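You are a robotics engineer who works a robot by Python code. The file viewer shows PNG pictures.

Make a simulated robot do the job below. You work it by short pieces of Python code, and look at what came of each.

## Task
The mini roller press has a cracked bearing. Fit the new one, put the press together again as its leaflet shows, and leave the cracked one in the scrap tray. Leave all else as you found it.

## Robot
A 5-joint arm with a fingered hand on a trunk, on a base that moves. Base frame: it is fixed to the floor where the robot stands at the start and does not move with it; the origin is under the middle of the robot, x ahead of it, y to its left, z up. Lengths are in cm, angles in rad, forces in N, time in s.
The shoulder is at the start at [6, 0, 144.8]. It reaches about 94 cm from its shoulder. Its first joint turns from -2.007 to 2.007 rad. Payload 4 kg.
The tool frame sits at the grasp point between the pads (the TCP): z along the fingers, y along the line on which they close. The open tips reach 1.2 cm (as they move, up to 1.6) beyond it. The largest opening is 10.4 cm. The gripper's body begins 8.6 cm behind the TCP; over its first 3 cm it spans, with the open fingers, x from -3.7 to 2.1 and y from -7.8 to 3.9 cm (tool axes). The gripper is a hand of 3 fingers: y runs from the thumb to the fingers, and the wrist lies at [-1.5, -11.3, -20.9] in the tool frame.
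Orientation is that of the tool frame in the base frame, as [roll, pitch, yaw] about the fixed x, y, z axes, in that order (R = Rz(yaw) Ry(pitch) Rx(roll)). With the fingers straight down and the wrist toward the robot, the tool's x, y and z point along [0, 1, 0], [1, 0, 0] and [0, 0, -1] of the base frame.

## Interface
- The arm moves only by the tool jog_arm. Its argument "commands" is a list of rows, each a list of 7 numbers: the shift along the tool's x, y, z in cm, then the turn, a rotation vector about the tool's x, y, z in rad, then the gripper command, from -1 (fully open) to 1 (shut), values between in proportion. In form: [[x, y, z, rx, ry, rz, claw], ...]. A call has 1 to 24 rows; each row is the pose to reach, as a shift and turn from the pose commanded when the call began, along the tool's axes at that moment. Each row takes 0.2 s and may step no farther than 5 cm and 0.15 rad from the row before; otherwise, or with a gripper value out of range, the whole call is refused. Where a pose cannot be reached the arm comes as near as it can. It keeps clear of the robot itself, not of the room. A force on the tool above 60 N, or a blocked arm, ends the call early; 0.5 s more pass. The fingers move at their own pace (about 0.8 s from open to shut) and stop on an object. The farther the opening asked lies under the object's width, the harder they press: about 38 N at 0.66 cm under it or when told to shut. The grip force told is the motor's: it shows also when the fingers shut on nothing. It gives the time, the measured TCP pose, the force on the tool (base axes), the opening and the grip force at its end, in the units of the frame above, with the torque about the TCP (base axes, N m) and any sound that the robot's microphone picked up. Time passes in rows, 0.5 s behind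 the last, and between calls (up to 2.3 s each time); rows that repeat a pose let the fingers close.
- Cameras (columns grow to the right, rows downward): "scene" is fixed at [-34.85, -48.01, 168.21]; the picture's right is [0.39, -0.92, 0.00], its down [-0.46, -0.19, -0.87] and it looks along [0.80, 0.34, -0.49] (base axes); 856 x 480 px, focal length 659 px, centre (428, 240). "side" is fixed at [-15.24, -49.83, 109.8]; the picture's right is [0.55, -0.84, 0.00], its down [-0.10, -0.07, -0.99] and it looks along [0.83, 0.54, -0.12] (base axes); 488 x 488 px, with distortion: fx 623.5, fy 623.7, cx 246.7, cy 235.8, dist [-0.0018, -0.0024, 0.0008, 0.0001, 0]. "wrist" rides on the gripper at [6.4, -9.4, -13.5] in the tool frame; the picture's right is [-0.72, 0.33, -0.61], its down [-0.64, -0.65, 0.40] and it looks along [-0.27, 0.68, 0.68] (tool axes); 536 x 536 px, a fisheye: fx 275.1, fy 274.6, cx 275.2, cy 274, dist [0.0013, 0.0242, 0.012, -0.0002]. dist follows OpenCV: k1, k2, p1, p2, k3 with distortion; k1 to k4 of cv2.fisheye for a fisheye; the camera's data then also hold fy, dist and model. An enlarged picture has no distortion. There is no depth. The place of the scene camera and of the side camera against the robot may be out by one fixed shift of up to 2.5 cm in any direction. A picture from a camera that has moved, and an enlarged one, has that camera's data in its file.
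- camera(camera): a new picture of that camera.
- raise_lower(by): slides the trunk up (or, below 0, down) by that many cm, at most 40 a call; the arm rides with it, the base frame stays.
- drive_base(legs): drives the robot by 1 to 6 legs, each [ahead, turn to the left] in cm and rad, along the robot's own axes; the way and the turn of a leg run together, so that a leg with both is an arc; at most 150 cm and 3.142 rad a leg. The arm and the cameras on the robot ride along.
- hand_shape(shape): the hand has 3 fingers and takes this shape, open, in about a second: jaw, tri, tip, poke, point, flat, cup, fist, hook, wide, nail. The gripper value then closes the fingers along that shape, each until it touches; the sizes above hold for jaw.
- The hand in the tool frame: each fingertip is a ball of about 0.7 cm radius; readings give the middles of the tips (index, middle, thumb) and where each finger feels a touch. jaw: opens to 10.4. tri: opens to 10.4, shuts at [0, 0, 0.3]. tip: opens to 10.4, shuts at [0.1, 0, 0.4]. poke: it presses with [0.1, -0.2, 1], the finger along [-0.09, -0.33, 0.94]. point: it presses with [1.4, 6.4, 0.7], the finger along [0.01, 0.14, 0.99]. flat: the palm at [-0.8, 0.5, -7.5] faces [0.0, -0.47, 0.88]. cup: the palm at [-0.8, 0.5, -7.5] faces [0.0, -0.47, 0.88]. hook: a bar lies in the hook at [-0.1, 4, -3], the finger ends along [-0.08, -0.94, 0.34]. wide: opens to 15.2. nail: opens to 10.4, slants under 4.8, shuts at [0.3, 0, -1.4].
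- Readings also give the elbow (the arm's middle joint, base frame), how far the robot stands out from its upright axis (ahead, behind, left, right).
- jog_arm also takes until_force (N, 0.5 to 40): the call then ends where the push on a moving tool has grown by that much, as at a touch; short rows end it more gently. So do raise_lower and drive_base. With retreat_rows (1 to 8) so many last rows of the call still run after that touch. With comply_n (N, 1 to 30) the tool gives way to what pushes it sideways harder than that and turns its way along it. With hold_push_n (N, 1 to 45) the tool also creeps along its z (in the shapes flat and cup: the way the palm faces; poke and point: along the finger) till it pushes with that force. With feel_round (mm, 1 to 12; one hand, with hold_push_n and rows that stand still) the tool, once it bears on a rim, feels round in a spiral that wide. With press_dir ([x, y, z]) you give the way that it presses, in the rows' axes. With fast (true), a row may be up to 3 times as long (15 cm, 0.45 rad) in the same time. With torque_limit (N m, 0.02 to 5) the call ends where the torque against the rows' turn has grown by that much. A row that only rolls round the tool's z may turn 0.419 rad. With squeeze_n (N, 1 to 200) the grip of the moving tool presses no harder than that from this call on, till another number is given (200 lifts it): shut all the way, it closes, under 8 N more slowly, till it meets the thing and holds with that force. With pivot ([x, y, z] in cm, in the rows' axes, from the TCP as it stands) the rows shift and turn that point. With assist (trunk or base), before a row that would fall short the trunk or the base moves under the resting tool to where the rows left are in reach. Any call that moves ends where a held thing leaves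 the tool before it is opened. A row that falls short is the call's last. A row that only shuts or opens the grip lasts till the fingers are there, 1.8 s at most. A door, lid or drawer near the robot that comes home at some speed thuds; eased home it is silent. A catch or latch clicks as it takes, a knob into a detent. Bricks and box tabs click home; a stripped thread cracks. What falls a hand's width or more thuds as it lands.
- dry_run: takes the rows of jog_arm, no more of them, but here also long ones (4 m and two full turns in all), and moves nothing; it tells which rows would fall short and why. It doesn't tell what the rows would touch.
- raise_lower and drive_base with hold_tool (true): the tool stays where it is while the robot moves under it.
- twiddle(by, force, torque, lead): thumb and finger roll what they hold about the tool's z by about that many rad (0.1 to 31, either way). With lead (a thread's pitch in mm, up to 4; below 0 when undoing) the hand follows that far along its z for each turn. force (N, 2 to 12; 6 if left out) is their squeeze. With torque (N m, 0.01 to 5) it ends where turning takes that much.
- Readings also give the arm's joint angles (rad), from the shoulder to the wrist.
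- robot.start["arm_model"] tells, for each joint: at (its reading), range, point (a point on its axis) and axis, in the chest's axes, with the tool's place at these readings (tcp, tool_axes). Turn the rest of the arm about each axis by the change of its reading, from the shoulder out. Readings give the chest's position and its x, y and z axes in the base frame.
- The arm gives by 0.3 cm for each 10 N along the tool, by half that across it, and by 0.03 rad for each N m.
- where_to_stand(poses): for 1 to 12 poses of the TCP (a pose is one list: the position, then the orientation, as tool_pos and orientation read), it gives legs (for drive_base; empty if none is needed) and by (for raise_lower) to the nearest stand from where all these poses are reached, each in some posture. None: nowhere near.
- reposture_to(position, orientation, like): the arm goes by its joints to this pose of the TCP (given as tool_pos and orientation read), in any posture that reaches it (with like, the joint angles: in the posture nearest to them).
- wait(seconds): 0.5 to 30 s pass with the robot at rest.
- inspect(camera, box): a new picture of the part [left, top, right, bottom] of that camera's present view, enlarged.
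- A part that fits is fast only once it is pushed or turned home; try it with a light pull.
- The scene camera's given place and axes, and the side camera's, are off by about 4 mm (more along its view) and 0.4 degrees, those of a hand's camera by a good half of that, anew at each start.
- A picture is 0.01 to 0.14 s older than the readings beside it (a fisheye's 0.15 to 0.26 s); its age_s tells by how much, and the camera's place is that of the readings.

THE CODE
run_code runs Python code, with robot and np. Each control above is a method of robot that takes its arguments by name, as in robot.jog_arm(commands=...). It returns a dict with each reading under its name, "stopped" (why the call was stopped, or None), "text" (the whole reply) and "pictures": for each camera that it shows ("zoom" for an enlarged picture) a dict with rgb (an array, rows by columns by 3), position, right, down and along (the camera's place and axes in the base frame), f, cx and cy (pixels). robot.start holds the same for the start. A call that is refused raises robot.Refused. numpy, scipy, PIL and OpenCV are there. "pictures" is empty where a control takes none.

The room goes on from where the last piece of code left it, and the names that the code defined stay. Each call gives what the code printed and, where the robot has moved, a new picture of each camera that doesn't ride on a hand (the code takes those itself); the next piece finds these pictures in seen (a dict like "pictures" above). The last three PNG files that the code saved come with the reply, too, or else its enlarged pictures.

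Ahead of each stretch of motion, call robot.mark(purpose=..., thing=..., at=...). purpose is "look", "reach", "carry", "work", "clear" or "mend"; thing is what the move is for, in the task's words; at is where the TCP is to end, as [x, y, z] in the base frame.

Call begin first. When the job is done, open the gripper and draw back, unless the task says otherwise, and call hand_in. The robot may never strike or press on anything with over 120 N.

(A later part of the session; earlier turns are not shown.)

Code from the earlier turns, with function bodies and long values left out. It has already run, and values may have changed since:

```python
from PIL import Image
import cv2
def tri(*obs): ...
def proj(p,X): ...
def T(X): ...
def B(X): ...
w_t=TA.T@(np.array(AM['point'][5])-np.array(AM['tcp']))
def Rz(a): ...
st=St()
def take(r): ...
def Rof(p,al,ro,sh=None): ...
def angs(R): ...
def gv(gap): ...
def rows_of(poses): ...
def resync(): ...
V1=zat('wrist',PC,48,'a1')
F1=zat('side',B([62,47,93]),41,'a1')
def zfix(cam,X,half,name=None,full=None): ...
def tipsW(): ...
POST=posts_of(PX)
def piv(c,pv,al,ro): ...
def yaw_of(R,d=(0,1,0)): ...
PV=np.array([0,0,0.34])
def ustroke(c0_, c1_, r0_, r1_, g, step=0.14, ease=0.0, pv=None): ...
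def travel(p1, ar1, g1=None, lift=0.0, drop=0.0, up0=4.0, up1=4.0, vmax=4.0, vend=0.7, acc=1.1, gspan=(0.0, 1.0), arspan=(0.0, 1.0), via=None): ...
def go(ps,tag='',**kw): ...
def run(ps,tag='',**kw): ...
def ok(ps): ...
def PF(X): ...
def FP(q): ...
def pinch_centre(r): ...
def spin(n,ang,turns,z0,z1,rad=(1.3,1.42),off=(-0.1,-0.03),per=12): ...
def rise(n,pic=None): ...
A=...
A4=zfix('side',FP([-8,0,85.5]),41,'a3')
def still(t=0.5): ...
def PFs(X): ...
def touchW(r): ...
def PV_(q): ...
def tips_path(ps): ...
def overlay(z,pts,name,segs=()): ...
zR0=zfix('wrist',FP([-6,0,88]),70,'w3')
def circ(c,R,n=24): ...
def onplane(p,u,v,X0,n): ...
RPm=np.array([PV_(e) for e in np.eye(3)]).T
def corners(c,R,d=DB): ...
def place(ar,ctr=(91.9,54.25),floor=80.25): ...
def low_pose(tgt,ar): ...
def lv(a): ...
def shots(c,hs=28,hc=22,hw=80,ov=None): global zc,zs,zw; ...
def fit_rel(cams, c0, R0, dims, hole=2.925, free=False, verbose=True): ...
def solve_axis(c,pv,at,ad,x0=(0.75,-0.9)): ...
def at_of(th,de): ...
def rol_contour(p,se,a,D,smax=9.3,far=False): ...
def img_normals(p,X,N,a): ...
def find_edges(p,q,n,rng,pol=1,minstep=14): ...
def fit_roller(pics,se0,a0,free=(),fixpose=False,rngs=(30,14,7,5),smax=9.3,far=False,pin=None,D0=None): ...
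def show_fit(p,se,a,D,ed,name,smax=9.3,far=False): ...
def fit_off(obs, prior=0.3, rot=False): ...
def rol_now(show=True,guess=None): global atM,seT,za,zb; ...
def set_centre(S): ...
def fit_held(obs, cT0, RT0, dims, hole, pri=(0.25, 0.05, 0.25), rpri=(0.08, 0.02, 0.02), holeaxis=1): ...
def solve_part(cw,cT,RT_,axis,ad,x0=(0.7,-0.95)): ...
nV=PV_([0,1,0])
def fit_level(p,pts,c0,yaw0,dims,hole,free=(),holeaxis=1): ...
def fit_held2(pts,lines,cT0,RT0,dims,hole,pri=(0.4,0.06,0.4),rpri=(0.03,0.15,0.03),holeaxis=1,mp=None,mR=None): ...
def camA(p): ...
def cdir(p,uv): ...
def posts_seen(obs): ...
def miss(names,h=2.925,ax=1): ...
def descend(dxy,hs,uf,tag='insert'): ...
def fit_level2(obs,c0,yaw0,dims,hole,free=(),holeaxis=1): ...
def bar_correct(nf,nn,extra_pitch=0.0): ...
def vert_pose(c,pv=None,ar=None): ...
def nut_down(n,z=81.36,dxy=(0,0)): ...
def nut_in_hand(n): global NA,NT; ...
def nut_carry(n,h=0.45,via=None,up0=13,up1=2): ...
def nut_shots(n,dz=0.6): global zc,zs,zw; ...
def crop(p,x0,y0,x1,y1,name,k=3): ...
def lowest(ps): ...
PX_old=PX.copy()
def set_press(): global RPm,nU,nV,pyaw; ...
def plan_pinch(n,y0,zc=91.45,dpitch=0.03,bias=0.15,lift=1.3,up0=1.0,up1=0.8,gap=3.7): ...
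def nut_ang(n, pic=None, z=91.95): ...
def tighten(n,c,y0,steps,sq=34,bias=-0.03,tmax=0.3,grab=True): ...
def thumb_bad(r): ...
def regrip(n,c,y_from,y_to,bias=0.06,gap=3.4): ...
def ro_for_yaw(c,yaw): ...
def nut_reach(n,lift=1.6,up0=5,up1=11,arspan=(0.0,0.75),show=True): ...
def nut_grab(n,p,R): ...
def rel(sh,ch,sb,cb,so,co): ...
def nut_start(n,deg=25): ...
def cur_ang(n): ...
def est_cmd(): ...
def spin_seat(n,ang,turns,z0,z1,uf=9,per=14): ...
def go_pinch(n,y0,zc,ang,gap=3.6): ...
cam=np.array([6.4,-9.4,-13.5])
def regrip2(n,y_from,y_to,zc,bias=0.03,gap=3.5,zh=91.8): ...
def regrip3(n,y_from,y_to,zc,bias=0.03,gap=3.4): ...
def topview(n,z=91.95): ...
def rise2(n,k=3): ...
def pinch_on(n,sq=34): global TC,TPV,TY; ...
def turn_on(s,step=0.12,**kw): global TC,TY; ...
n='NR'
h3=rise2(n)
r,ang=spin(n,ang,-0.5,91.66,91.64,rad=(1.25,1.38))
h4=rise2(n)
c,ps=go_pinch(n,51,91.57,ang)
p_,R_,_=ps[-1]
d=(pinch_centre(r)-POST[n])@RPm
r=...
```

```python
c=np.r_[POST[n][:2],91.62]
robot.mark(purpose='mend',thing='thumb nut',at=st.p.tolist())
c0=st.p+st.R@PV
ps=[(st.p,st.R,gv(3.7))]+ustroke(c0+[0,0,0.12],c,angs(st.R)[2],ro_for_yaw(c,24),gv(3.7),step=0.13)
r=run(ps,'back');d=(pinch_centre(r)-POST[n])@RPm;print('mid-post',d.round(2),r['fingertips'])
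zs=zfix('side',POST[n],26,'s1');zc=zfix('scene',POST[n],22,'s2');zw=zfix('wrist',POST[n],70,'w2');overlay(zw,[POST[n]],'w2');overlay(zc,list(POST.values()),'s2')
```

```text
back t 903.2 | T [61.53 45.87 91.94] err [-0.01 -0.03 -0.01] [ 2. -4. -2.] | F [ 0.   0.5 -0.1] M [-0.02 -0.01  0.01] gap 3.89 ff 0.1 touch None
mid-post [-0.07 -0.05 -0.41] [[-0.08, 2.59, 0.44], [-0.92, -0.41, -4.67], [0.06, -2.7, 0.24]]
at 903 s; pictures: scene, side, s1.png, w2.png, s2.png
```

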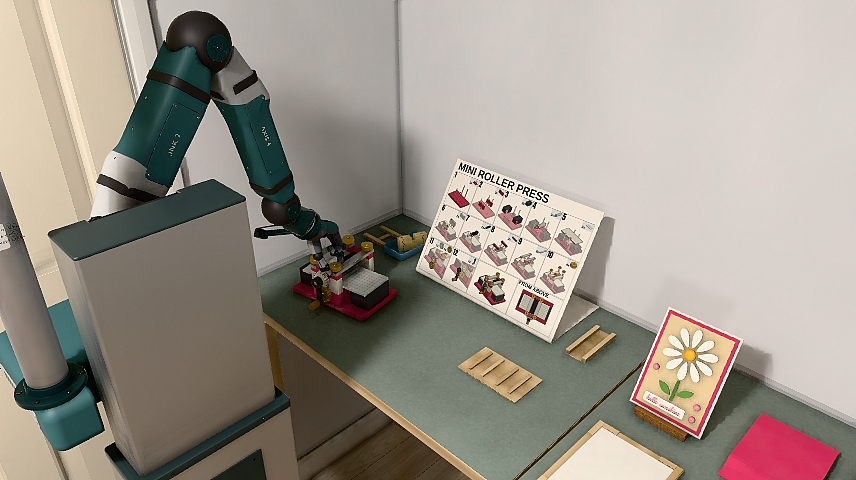

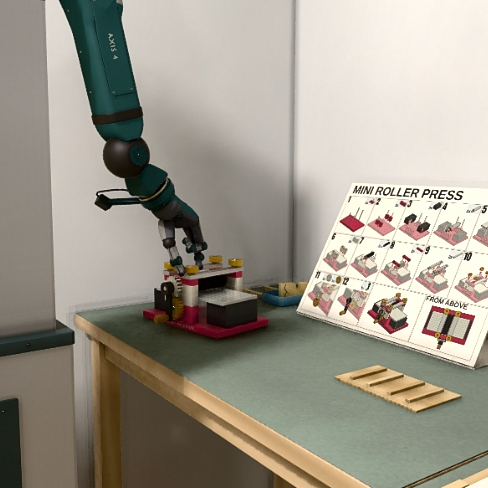

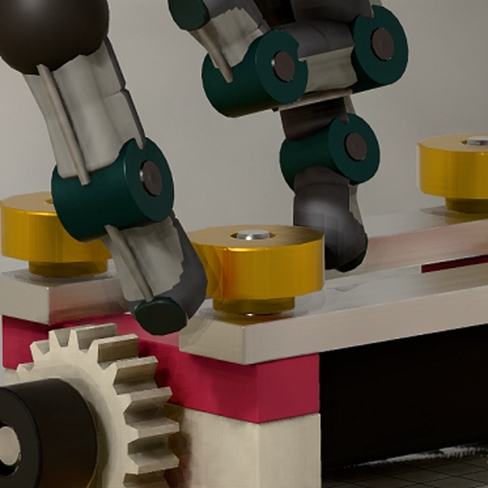

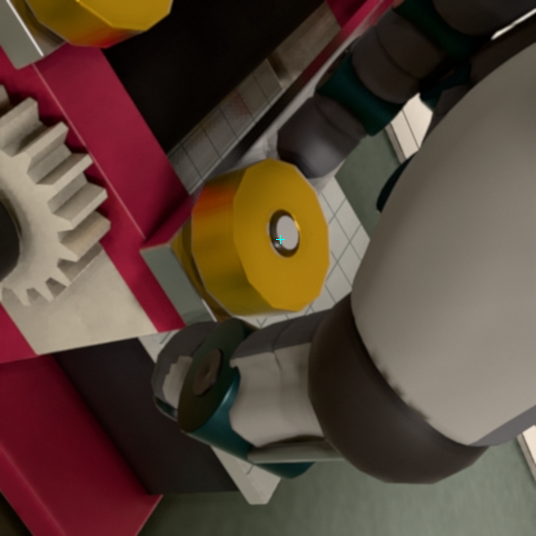

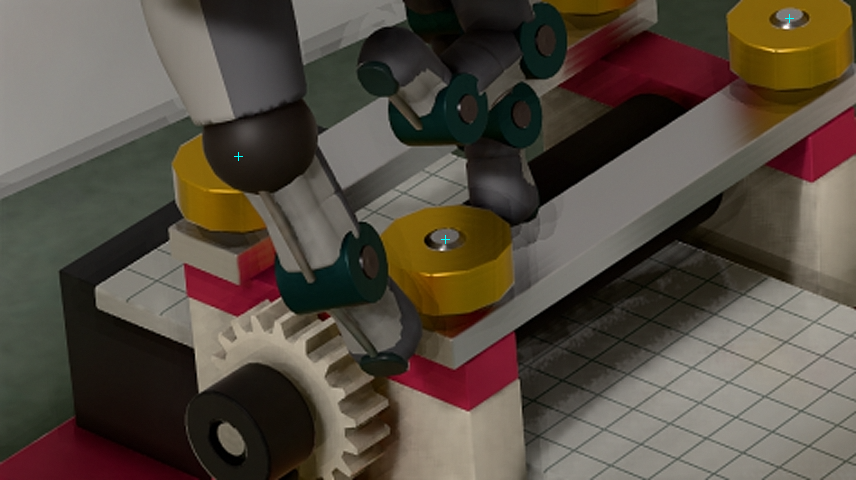

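```python
def turn_on(s,step=0.12,**kw):
    global TC,TY
    r0=angs(st.R)[2];ps=ustroke(TC,TC,r0,ro_for_yaw(TC,TY-s),1.0,step=step,pv=TPV)
    r=robot.jog_arm(commands=rows_of(ps),**kw);take(r);st.g=1.0
    if r['stopped']: st.p=st.mp.copy();st.R=st.mR.copy();TC=st.p+st.R@TPV;TY=yaw_of(st.R)
    else: st.p=ps[-1][0].copy();st.R=ps[-1][1].copy();TY-=s
    M=np.array(r['wrist_torque'])+np.cross((st.mp-TC)/100,r['contact_force'])
    print('yaw %.0f M %.2f'%(TY,M[2]),'F',T(r['contact_force']).round(1),r['fingertips'][0],r['fingertips'][2],'touch',r['touch'][0],r['touch'][2],'ff',r['finger_force'],r['stopped'] or '')
    good=not(thumb_bad(r) or abs(r['fingertips'][2][0])>0.55 or np.linalg.norm(r['contact_force'])>9)
    return r,M[2],good
V=[topview(n)]
r,good=pinch_on(n);M=0
while good and M<0.29 and TY>-33:
    s=min(14 if M<0.11 else 9,TY+34);r,M,good=turn_on(s);V.append(topview(n))
print(good,rise(n));Image.fromarray(np.hstack(V)).save('s2.png')
zs=zfix('side',POST[n],26,'s1')
```

```text
grip t 904.9 | T [61.59 45.86 91.9 ] err [ 0.05 -0.02 -0.04] [-0. -0. -3.] | F [0.5 0.1 0.2] M [ 0.01  0.   -0.05] gap 2.25 ff 15.1 touch [[0.05, 1.38, 0.24], None, [0.0, -1.21, 0.27]]
grip t 905.6 | T [61.53 45.84 91.89] err [-0.03 -0.03 -0.03] [ 0. -1. -1.] | F [1.1 0.4 0. ] M [-0.02  0.05 -0.04] gap 1.94 ff 34.1 touch [[-0.02, 1.52, 0.41], None, [-0.07, -1.1, 0.33]]
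[[0.05, 1.79, 0.28], [-0.78, -0.23, -5.85], [0.0, -1.6, 0.15]] pinch-post [ 0.05  0.02 -0.34]
[0.   0.12 0.34] 24
yaw 10 M 0.04 F [ 0.1 -1.6  0.3] [0.05, 1.79, 0.28] [-0.07, -1.58, 0.21] touch [0.0, 1.54, 0.44] [-0.05, -1.16, 0.14] ff 34.0 
yaw -4 M 0.06 F [-0.9 -0.1  0.1] [0.08, 1.83, 0.36] [-0.07, -1.58, 0.21] touch [0.15, 1.54, 0.42] [-0.12, -1.11, 0.2] ff 33.4 
yaw -18 M 0.08 F [-0.1 -0.2 -0.4] [0.08, 1.83, 0.36] [-0.02, -1.56, 0.24] touch [0.04, 1.43, 0.38] [0.0, -1.05, 0.26] ff 34.2 
yaw -32 M 0.19 F [-0.8  1.   1.2] [0.08, 1.83, 0.36] [-0.02, -1.56, 0.24] touch [0.1, 1.47, 0.39] [-0.04, -1.0, 0.34] ff 33.6 
yaw -34 M 0.20 F [ 1.4  1.3 -0.1] [0.08, 1.83, 0.36] [-0.02, -1.56, 0.24] touch [0.04, 1.59, 0.38] [0.0, -1.14, 0.31] ff 34.0 
True [0.03 0.04]
at 912 s; pictures: scene, side, s1.png
```

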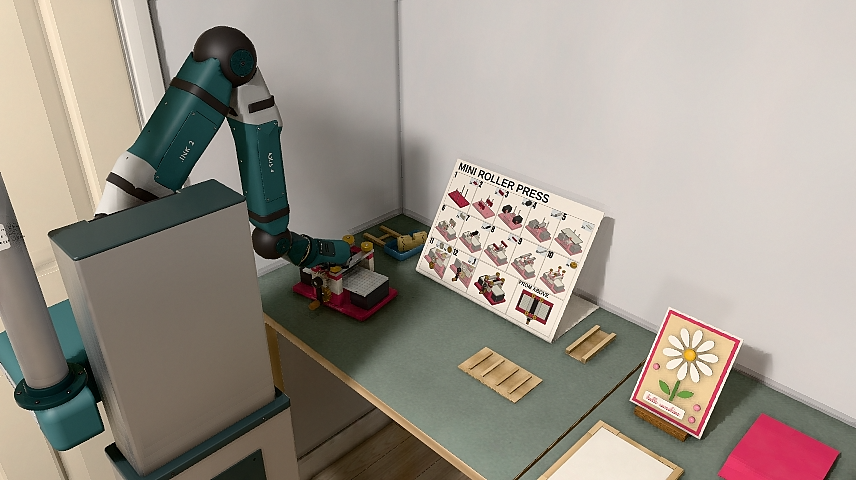

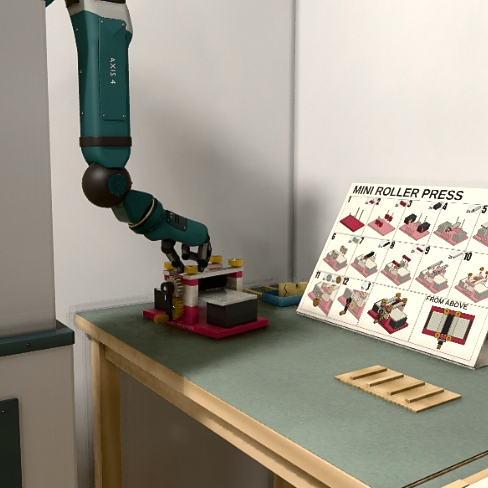

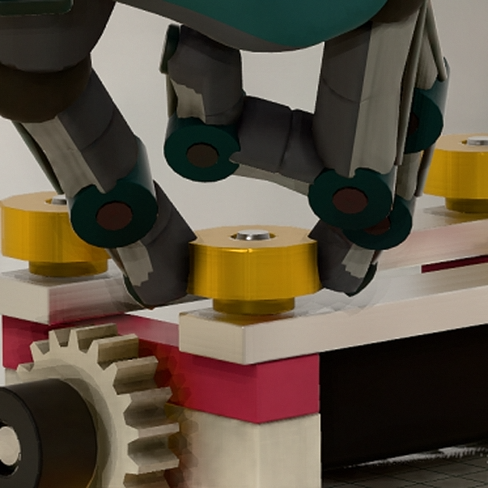

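```python
r,M,good=turn_on(10,step=0.11);r=still();print('M',(np.array(r['wrist_torque'])+np.cross((st.mp-TC)/100,r['mean force'])).round(2),angs(st.R))
zs=zfix('side',POST[n],26,'s1')
```

```text
yaw -44 M 0.30 F [2.3 0.1 0.2] [0.0, 1.86, 0.45] [-0.02, -1.56, 0.24] touch [0.0, 1.6, 0.3] [0.11, -1.15, 0.23] ff 34.0 
M [-0.13  0.03  0.32] (np.float64(-0.33766809740991566), np.float64(0.47015211074449725), np.float64(1.1287962263882383))
at 913 s; pictures: scene, side, s1.png
```

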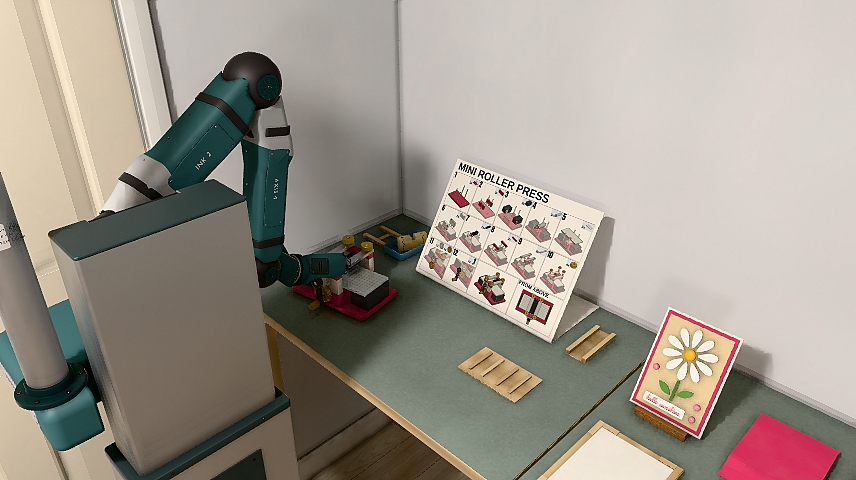

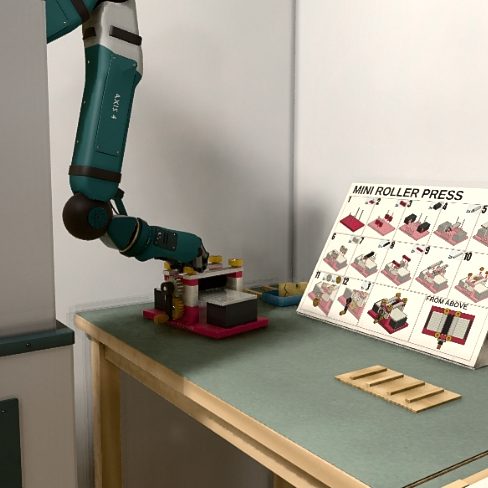

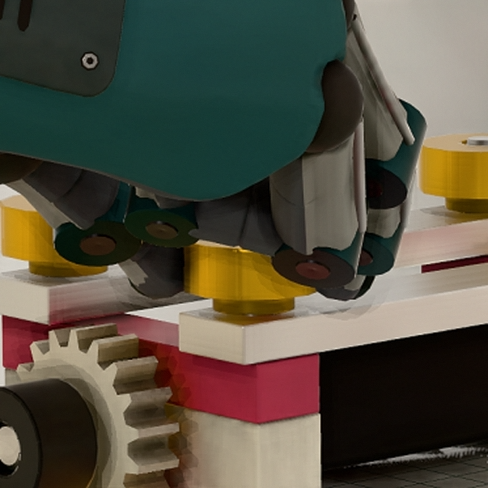

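```python
robot.mark(purpose='clear',thing='thumb nut',at=(st.p+[0,0,1.6]).tolist())
r=run([(st.p,st.R,gv(3.9))],'let go',squeeze_n=9);resync()
hub=FP([-9.5,0,87.8])
zs=zfix('side',FP([-8.5,0,86.5]),30,'s1');zc=zfix('scene',FP([-8.5,0,86.3]),26,'s2')
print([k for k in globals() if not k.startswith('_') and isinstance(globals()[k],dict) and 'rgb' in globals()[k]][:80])
import glob;print(len(glob.glob('*.png')),sorted(glob.glob('*.png'))[:10])
```

```text
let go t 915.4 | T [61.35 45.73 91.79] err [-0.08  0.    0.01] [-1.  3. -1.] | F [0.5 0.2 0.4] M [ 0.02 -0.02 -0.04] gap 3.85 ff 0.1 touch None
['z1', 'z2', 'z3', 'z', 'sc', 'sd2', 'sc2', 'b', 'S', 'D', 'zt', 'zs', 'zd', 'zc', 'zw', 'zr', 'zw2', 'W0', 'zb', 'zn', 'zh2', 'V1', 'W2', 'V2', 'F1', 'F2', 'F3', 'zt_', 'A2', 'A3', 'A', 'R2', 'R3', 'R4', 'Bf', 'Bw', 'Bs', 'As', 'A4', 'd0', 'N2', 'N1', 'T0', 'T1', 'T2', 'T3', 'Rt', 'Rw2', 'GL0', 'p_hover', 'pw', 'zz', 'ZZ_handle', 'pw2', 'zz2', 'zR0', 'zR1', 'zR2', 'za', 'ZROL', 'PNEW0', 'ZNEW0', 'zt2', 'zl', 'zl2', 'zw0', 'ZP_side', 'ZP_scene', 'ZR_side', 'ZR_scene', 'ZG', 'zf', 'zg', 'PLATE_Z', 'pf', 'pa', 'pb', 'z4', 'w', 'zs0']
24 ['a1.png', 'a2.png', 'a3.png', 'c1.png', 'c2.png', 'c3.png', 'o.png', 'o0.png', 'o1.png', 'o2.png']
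at 915 s; pictures: scene, side, s1.png, s2.png
```

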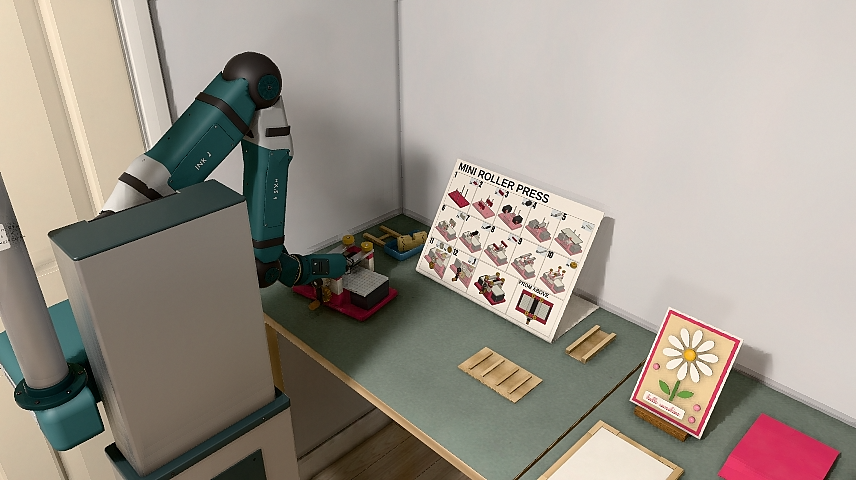

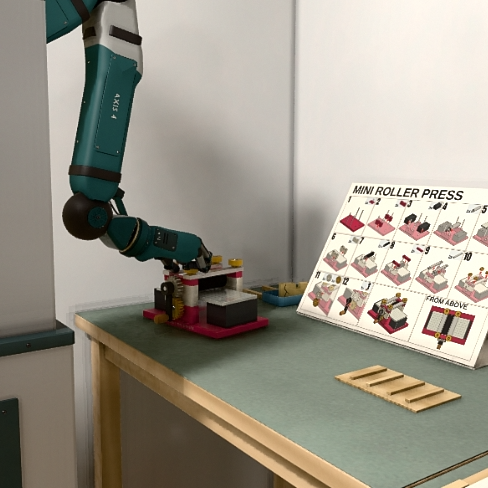

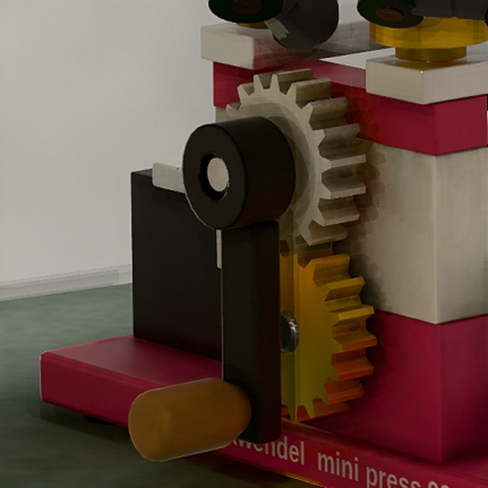

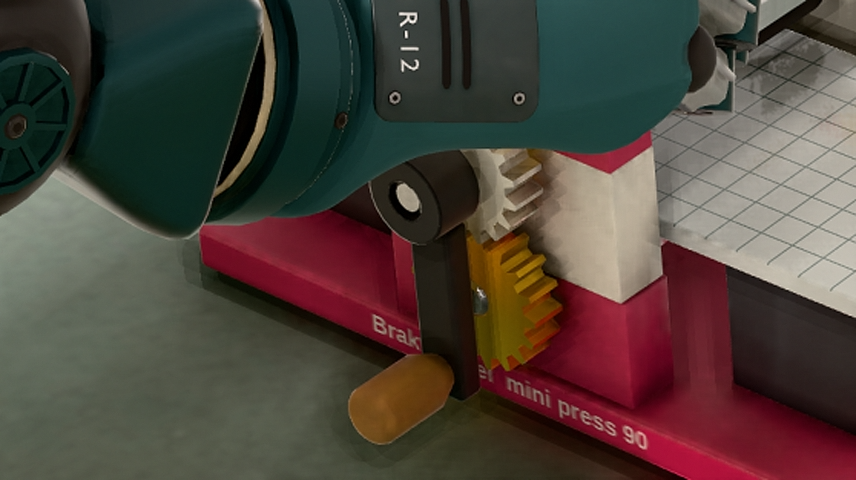

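```python
ks=[k for k in globals() if not k.startswith('_') and isinstance(globals()[k],dict) and 'rgb' in globals()[k]]
tiles=[]
for k in ks:
    im=globals()[k]['rgb'];h,w_=im.shape[:2];s=150/max(h,w_);t=np.zeros((150,150,3),np.uint8);q=cv2.resize(im,(int(w_*s),int(h*s)),interpolation=cv2.INTER_AREA);t[:q.shape[0],:q.shape[1]]=q
    cv2.putText(t,k,(2,14),0,0.5,(0,255,0),1);tiles.append(t)
while len(tiles)%9: tiles.append(np.zeros((150,150,3),np.uint8))
Image.fromarray(np.vstack([np.hstack(tiles[i:i+9]) for i in range(0,len(tiles),9)])).save('o.png')
```

```text
at 915 s; pictures: o.png
```

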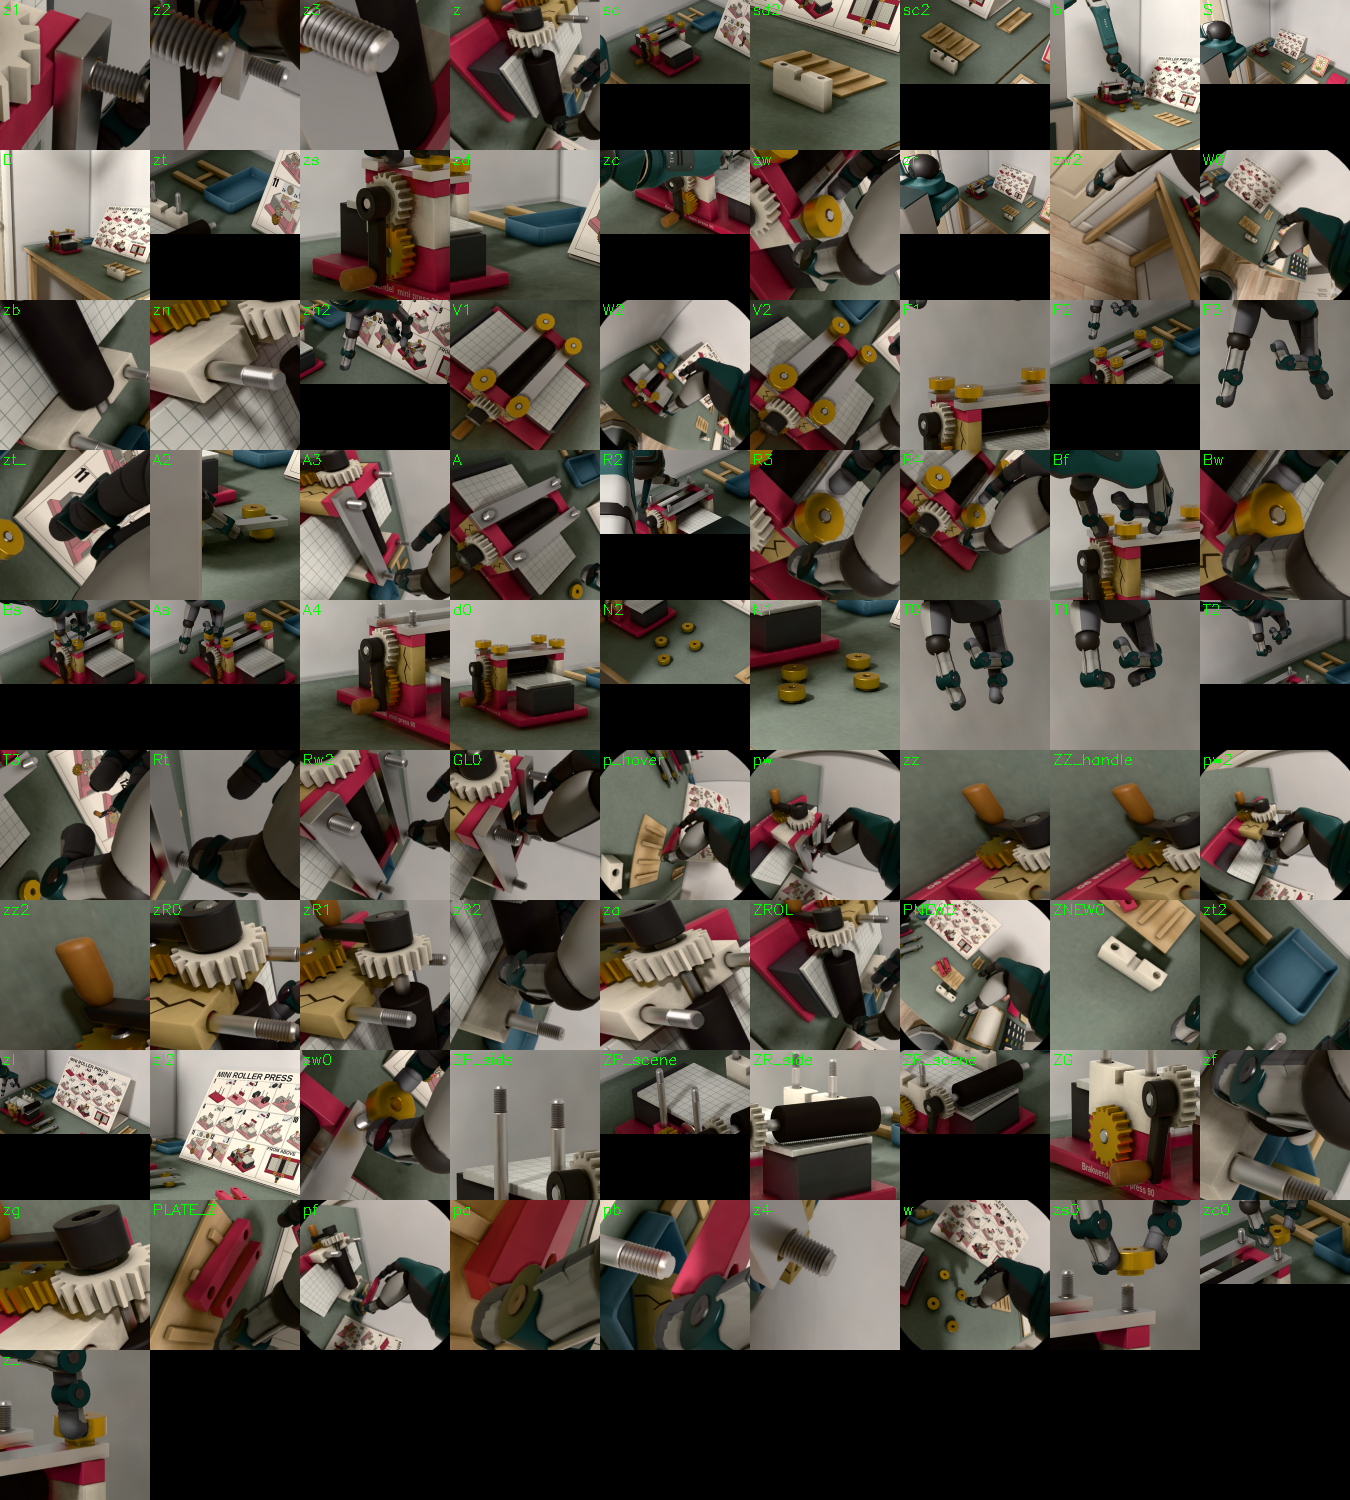

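```python
zs=zfix('side',FP([-8.6,0,87.6]),17)
def cut(p,X,hw=1.0,n=488):
    u,v=proj(p,X)[0];s=np.linalg.norm(X-p['position'])/p['f'];h=hw/s
    M=np.array([[2*h/n,0,u-h],[0,2*h/n,v-h]]);return cv2.warpAffine(p['rgb'],M,(n,n),flags=cv2.INTER_CUBIC|cv2.WARP_INVERSE_MAP)
FPo=lambda q:B(np.r_[PX_old[:2],0]+np.array(q,float)@Rz(PX_old[3]).T)
g=lambda im:(255*(im/255.)**0.7).astype(np.uint8)
Image.fromarray(np.hstack([g(cut(A4,FPo([-8.6,0,87.4]),2.9)),g(cut(zs,FP([-8.6,0,87.4]),2.9))])).save('s1.png')
Image.fromarray(np.hstack([g(F1['rgb']),g(zR0['rgb'][:488,:488])])).save('s2.png')
Image.fromarray(np.hstack([g(V1['rgb']),g(A['rgb'])])).save('w2.png')
```

```text
at 915 s; pictures: s1.png, s2.png, w2.png
```

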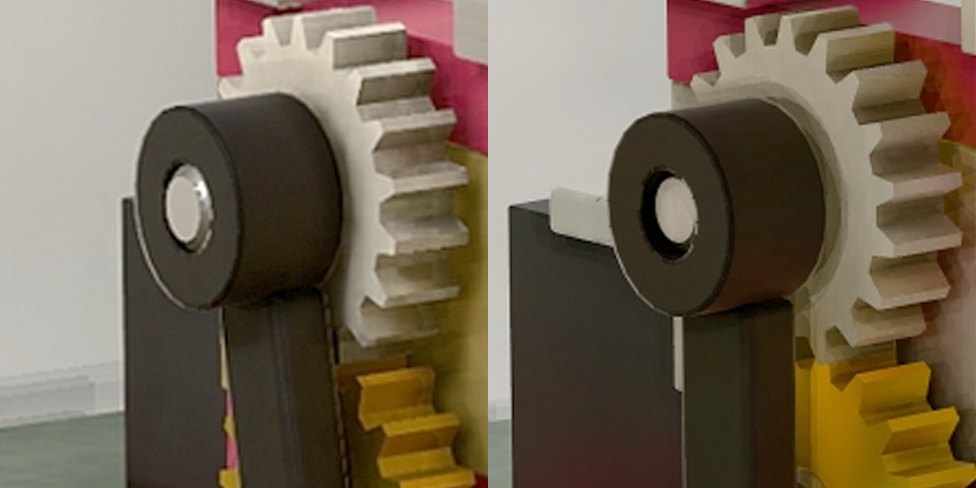

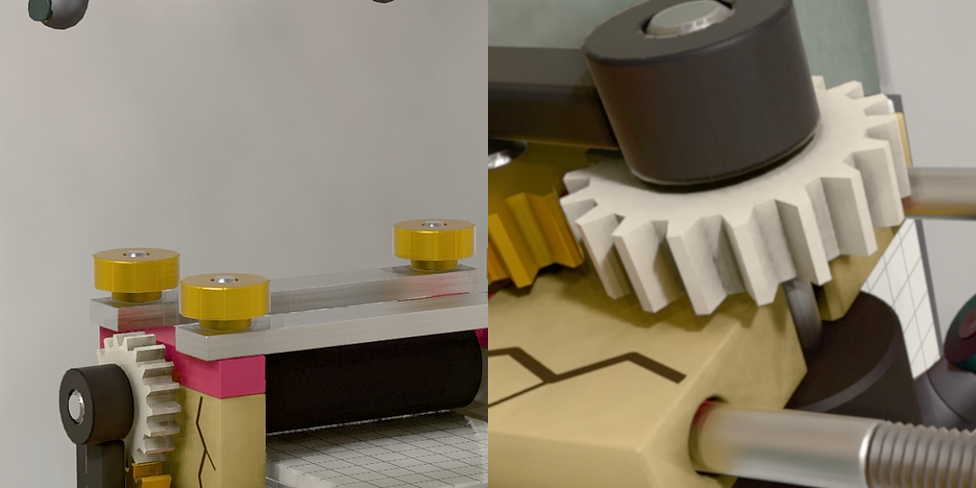

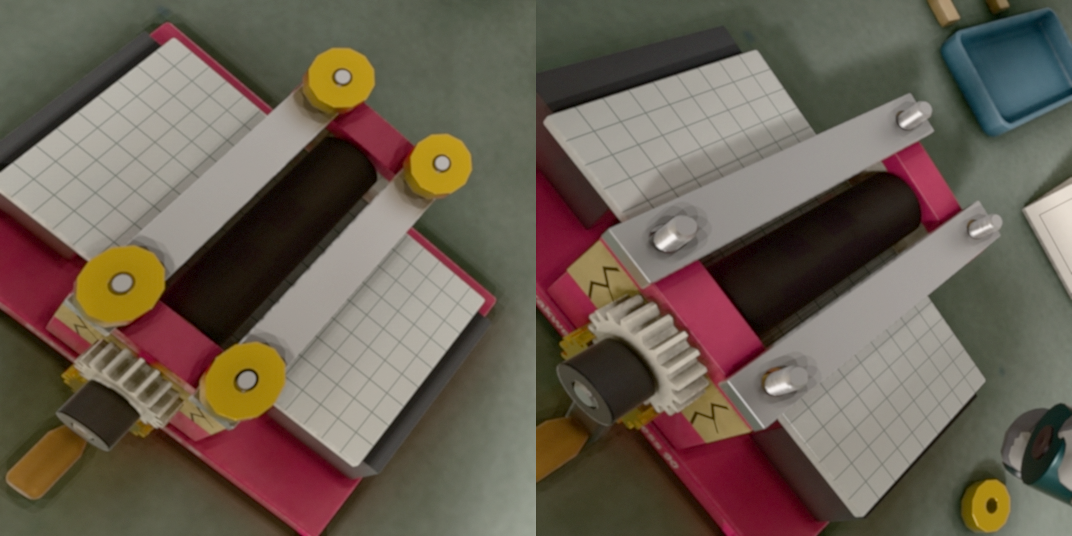

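```python
zs1=zfix('side',FP([-8.5,0,86.5]),30)
Xh,e=tri((zs1,213,176),(zc,404,201));print(PF(Xh).round(2),e,PF(onplane(zs1,213,176,FP([0,0,88]),nV)).round(2),PF(onplane(zc,404,201,FP([0,0,88]),nV)).round(2))
GP=6.0;TH=np.array([0.0,-(GP+1.47)/2,0.3]);AP=0.875-np.radians(38)
pre,Rp=piv(FP([-11.4,0,88.65]),TH,AP,0.0)
ps=travel(pre,(AP,0.0),gv(GP),lift=1.7,drop=0.0,up0=3.5,up1=3.5,arspan=(0.0,0.85),gspan=(0.1,0.8),vmax=2.5);print(len(ps),ok(ps))
for (p_,R_,g_),t in zip(ps,tips_path(ps)): print(t,[PF(p_+R_@np.array(q)).round(1).tolist() for q in([-1.5,3.7,-2.5],[-1.5,0.7,-3],w_t)])
```

```text
[-9.48  0.1  87.89] [0.003, 0.003] [-9.56 -0.   87.91] [-9.57  0.   87.98]
would fall short: row 3, 4, 5, 6, 7, 8, 9, 10, 11, 12, 13 (row 3: joint 3 at its end (1 is at the shoulder); short by 0.3 cm and 0.017 rad; the last pose is in reach with the trunk moved by 5.0 cm; with assist the robot looks for a place from which the rows are in reach)
fingertips at the last pose, as now bent (base frame): [[74.0, 22.8, 92.8], [68.2, 23.1, 94.7], [69.9, 23.7, 89.3]]
13 False
[[-4.1, -5.0, 92.3], [-7.2, -0.7, 92.2]] [[-6.0, -7.7, 92.8], [-8.1, -5.5, 93.0], [-27.1, -4.1, 103.3]]
[[-4.1, -5.0, 93.1], [-7.2, -0.7, 92.9]] [[-6.0, -7.7, 93.6], [-8.1, -5.5, 93.8], [-27.1, -4.1, 104.1]]
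[[-4.1, -4.8, 94.5], [-7.4, -0.6, 94.0]] [[-6.0, -7.5, 95.2], [-8.2, -5.4, 95.2], [-27.2, -4.1, 105.2]]
[[-4.2, -4.4, 95.3], [-7.9, -0.4, 94.3]] [[-6.0, -7.1, 96.3], [-8.3, -5.2, 96.1], [-27.6, -3.8, 105.7]]
[[-4.4, -4.0, 95.8], [-8.4, -0.2, 94.2]] [[-6.1, -6.6, 97.0], [-8.5, -4.8, 96.5], [-28.0, -3.5, 105.7]]
[[-4.6, -3.5, 96.0], [-9.0, 0.0, 93.9]] [[-6.2, -6.0, 97.4], [-8.7, -4.4, 96.7], [-28.5, -3.2, 105.4]]
[[-4.7, -3.0, 96.1], [-9.4, 0.1, 93.5]] [[-6.4, -5.3, 97.7], [-8.9, -4.0, 96.8], [-28.9, -2.9, 105.1]]
[[-4.8, -2.5, 96.2], [-9.9, 0.2, 93.0]] [[-6.5, -4.7, 97.9], [-9.1, -3.6, 96.8], [-29.3, -2.6, 104.6]]
[[-5.0, -2.0, 96.1], [-10.2, 0.1, 92.4]] [[-6.7, -4.0, 98.0], [-9.3, -3.1, 96.7], [-29.7, -2.3, 104.0]]
[[-5.1, -1.4, 96.0], [-10.6, 0.0, 91.7]] [[-6.9, -3.2, 98.0], [-9.6, -2.7, 96.6], [-30.1, -2.0, 103.3]]
[[-5.3, -0.8, 95.6], [-10.9, -0.1, 91.0]] [[-7.2, -2.5, 97.7], [-9.8, -2.2, 96.2], [-30.5, -1.7, 102.4]]
[[-5.6, -0.2, 94.6], [-11.3, -0.1, 89.7]] [[-7.5, -1.6, 96.8], [-10.1, -1.6, 95.2], [-31.0, -1.4, 100.9]]
[[-5.7, -0.1, 93.5], [-11.4, -0.0, 88.6]] [[-7.6, -1.5, 95.6], [-10.2, -1.5, 94.0], [-31.1, -1.3, 99.7]]
at 915 s; pictures: scene, side, 1559_zoom.png
```

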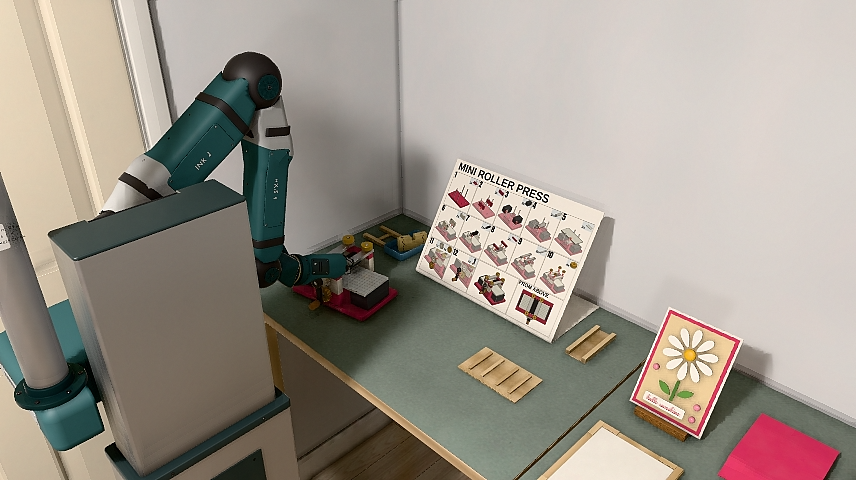

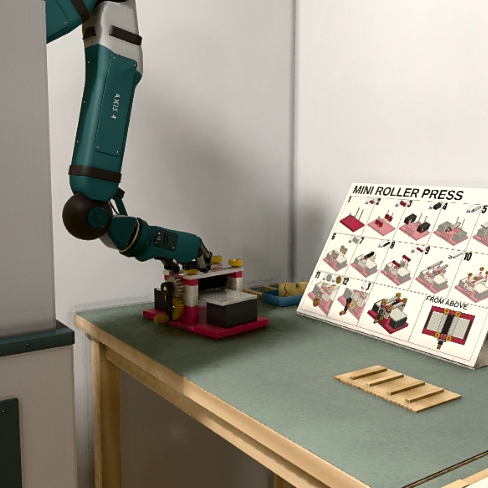

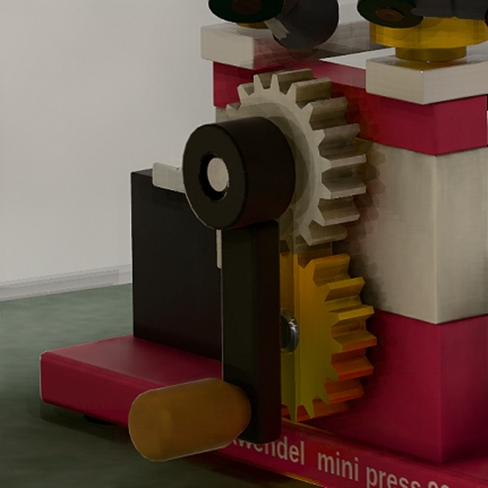

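```python
robot.mark(purpose='clear',thing='thumb nut',at=(st.p+[0,0,6]).tolist())
r=robot.raise_lower(by=6);take(r);resync();print(r['stopped'],T(st.mp).round(2),T(st.sh).round(2))
ps=travel(pre,(AP,0.0),gv(GP),lift=0.0,drop=0.0,up0=0.0,up1=3.5,arspan=(0.0,0.8),gspan=(0.1,0.8),vmax=2.5);print(len(ps),ok(ps))
for (p_,R_,g_),t in zip(ps,tips_path(ps)): print(t,[PF(p_+R_@np.array(q)).round(1).tolist() for q in([-1.5,3.7,-2.5],[-1.5,0.7,-3])])
```

```text
None [61.33 45.69 97.83] [ 16.73  40.05 124.05]
11 True
[[-4.5, -4.4, 97.2], [-7.9, -0.2, 96.7]] [[-6.4, -7.1, 97.9], [-8.6, -5.0, 98.0]]
[[-4.7, -3.9, 97.0], [-8.4, 0.0, 96.0]] [[-6.5, -6.6, 98.0], [-8.8, -4.7, 97.7]]
[[-4.8, -3.6, 96.9], [-8.9, 0.2, 95.3]] [[-6.5, -6.2, 98.1], [-8.9, -4.4, 97.6]]
[[-4.9, -3.2, 96.8], [-9.3, 0.2, 94.7]] [[-6.5, -5.7, 98.2], [-9.0, -4.1, 97.5]]
[[-4.9, -2.8, 96.7], [-9.6, 0.2, 94.0]] [[-6.6, -5.1, 98.3], [-9.1, -3.8, 97.4]]
[[-5.0, -2.4, 96.6], [-10.0, 0.2, 93.4]] [[-6.6, -4.5, 98.4], [-9.3, -3.4, 97.3]]
[[-5.1, -1.9, 96.5], [-10.3, 0.1, 92.7]] [[-6.8, -3.9, 98.4], [-9.4, -3.0, 97.1]]
[[-5.2, -1.4, 96.3], [-10.6, -0.0, 92.1]] [[-6.9, -3.2, 98.3], [-9.6, -2.6, 96.9]]
[[-5.3, -0.8, 95.9], [-10.9, -0.2, 91.3]] [[-7.2, -2.4, 98.0], [-9.8, -2.2, 96.5]]
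[[-5.6, -0.2, 94.7], [-11.3, -0.1, 89.8]] [[-7.5, -1.6, 96.8], [-10.1, -1.6, 95.2]]
[[-5.7, -0.1, 93.5], [-11.4, 0.0, 88.6]] [[-7.6, -1.5, 95.6], [-10.2, -1.5, 94.0]]
at 917 s; pictures: scene, side
```

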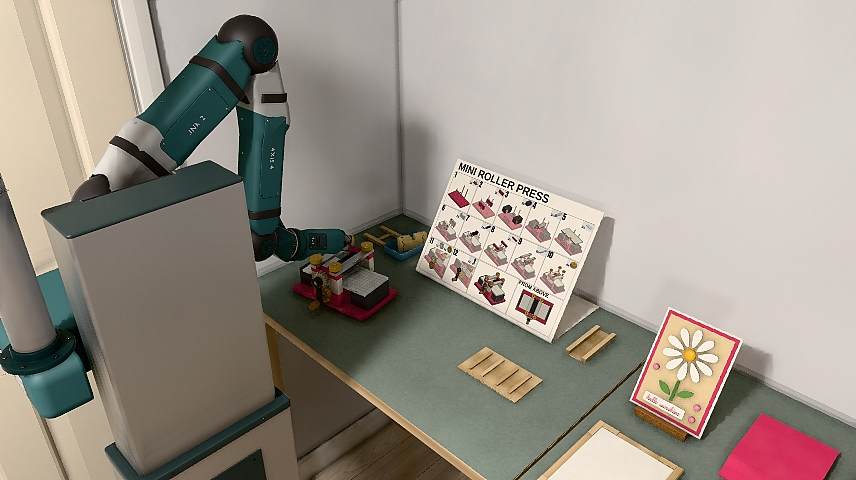

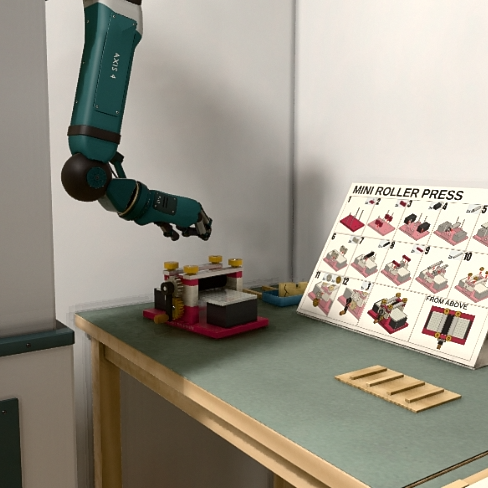

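```python
robot.mark(purpose='reach',thing='crank',at=pre.tolist())
r=go(ps,'to hub');r=still();print(PFs(tipsW()))
zs=zfix('side',FP([-9.5,0,88.5]),26,'s1');zc=zfix('scene',FP([-9.5,0,88.5]),24,'s2');zw=zfix('wrist',FP([-9.5,0,88.3]),70,'w2')
for z_,nm in((zs,'s1'),(zc,'s2'),(zw,'w2')): overlay(z_,[FP([-9.55,0,88.75]),tipsW()[2]],nm)
```

```text
to hub t 920.1 | T [58.14 48.36 91.21] err [ 0.14  0.2  -0.11] [ 4. -5.  2.] | F [ 0.3 -0.2 -0.3] M [0.   0.   0.02] gap 6.02 ff 0.0 touch None
[[-5.53, 0.12, 93.4], [-12.14, -0.71, 94.4], [-11.23, 0.18, 88.46]]
at 921 s; pictures: scene, side, s1.png, s2.png, w2.png
```

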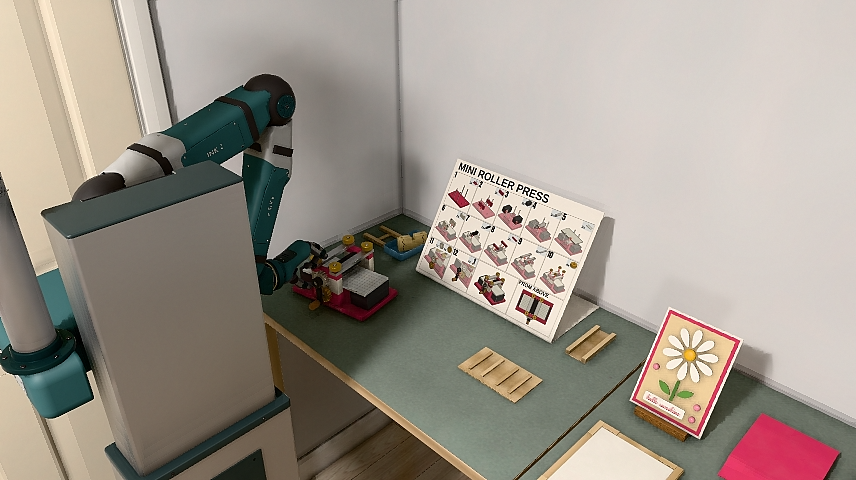

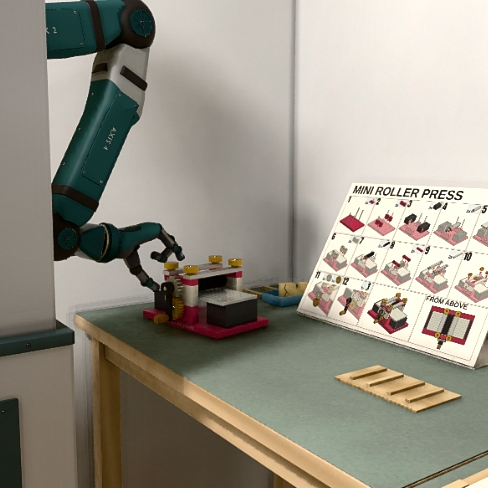

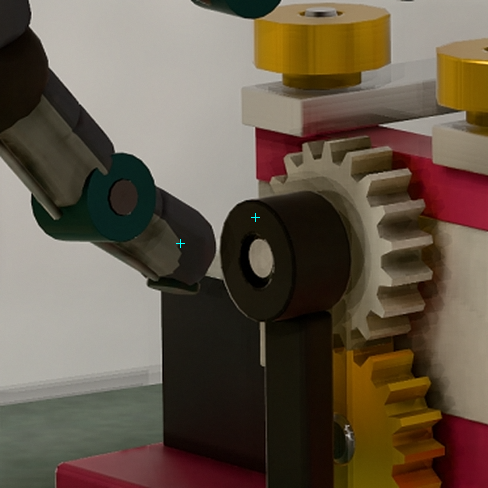

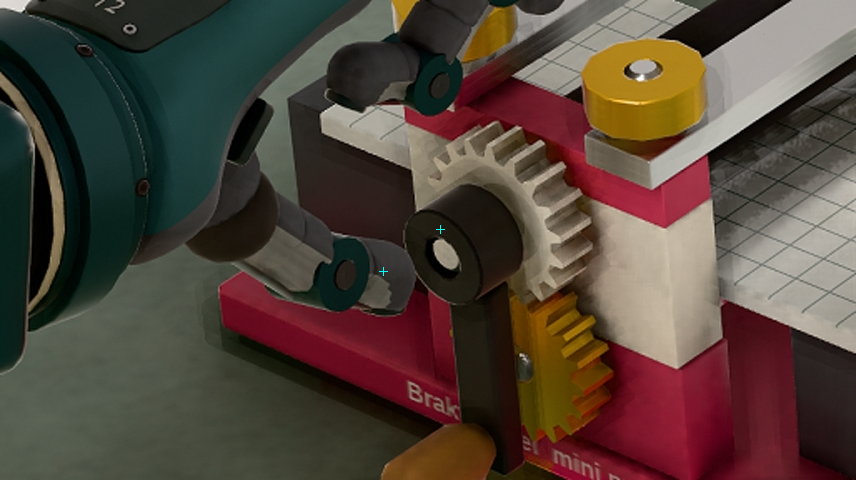

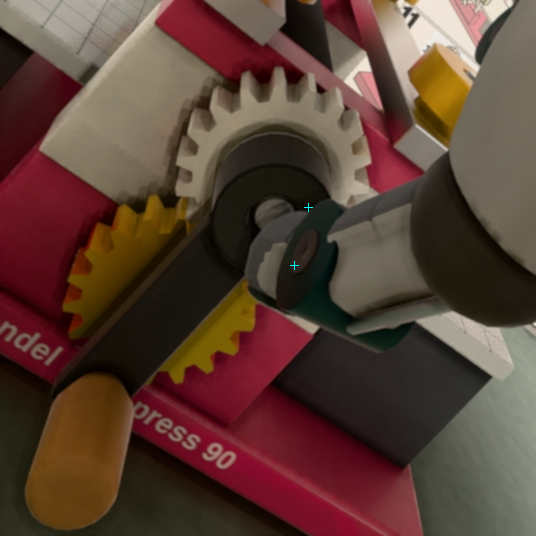

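```python
p0=st.mp.copy();st.p=st.p+0.5*(st.mp-st.p)
ps=[(p0+PV_([du,-0.15*min(1,du/0.5),0.42*min(1,du/0.5)]),) for du in (0.25,0.5,0.75,1.0,1.2,1.4,1.6,1.8,2.0,2.2)]
ps=[(q[0],Rof(q[0],AP,0.0),gv(GP)) for q in ps];assert ok(ps)
robot.mark(purpose='work',thing='crank',at=ps[-1][0].tolist())
r=run(ps,'push',until_force=7);print(PFs(tipsW()),touchW(r),r['fingertips'][2])
zs=zfix('side',FP([-8.6,0,87.6]),17);zc=zfix('scene',FP([-9.0,0,88.0]),18,'s2')
Image.fromarray(np.hstack([g(cut(zs1,FP([-8.6,0,87.4]),2.9)),g(cut(zs,FP([-8.6,0,87.4]),2.9))])).save('s1.png')
```

```text
push t 923.1 | T [60.08 48.58 91.69] err [-0.23  0.02  0.06] [-2.  4.  2.] | F [-5.7 -1.4  1.7] M [-0.01  0.2   0.  ] gap 6.25 ff 0.0 touch [None, None, [-0.01, -3.55, 0.73]]
    heard: snap
[[-3.53, 0.04, 93.85], [-10.14, -0.8, 94.92], [-9.5, 0.1, 88.77]] [None, None, [-8.88, 0.04, 88.83]] [0.05, -4.06, 0.36]
at 923 s; pictures: scene, side, s2.png, s1.png
```

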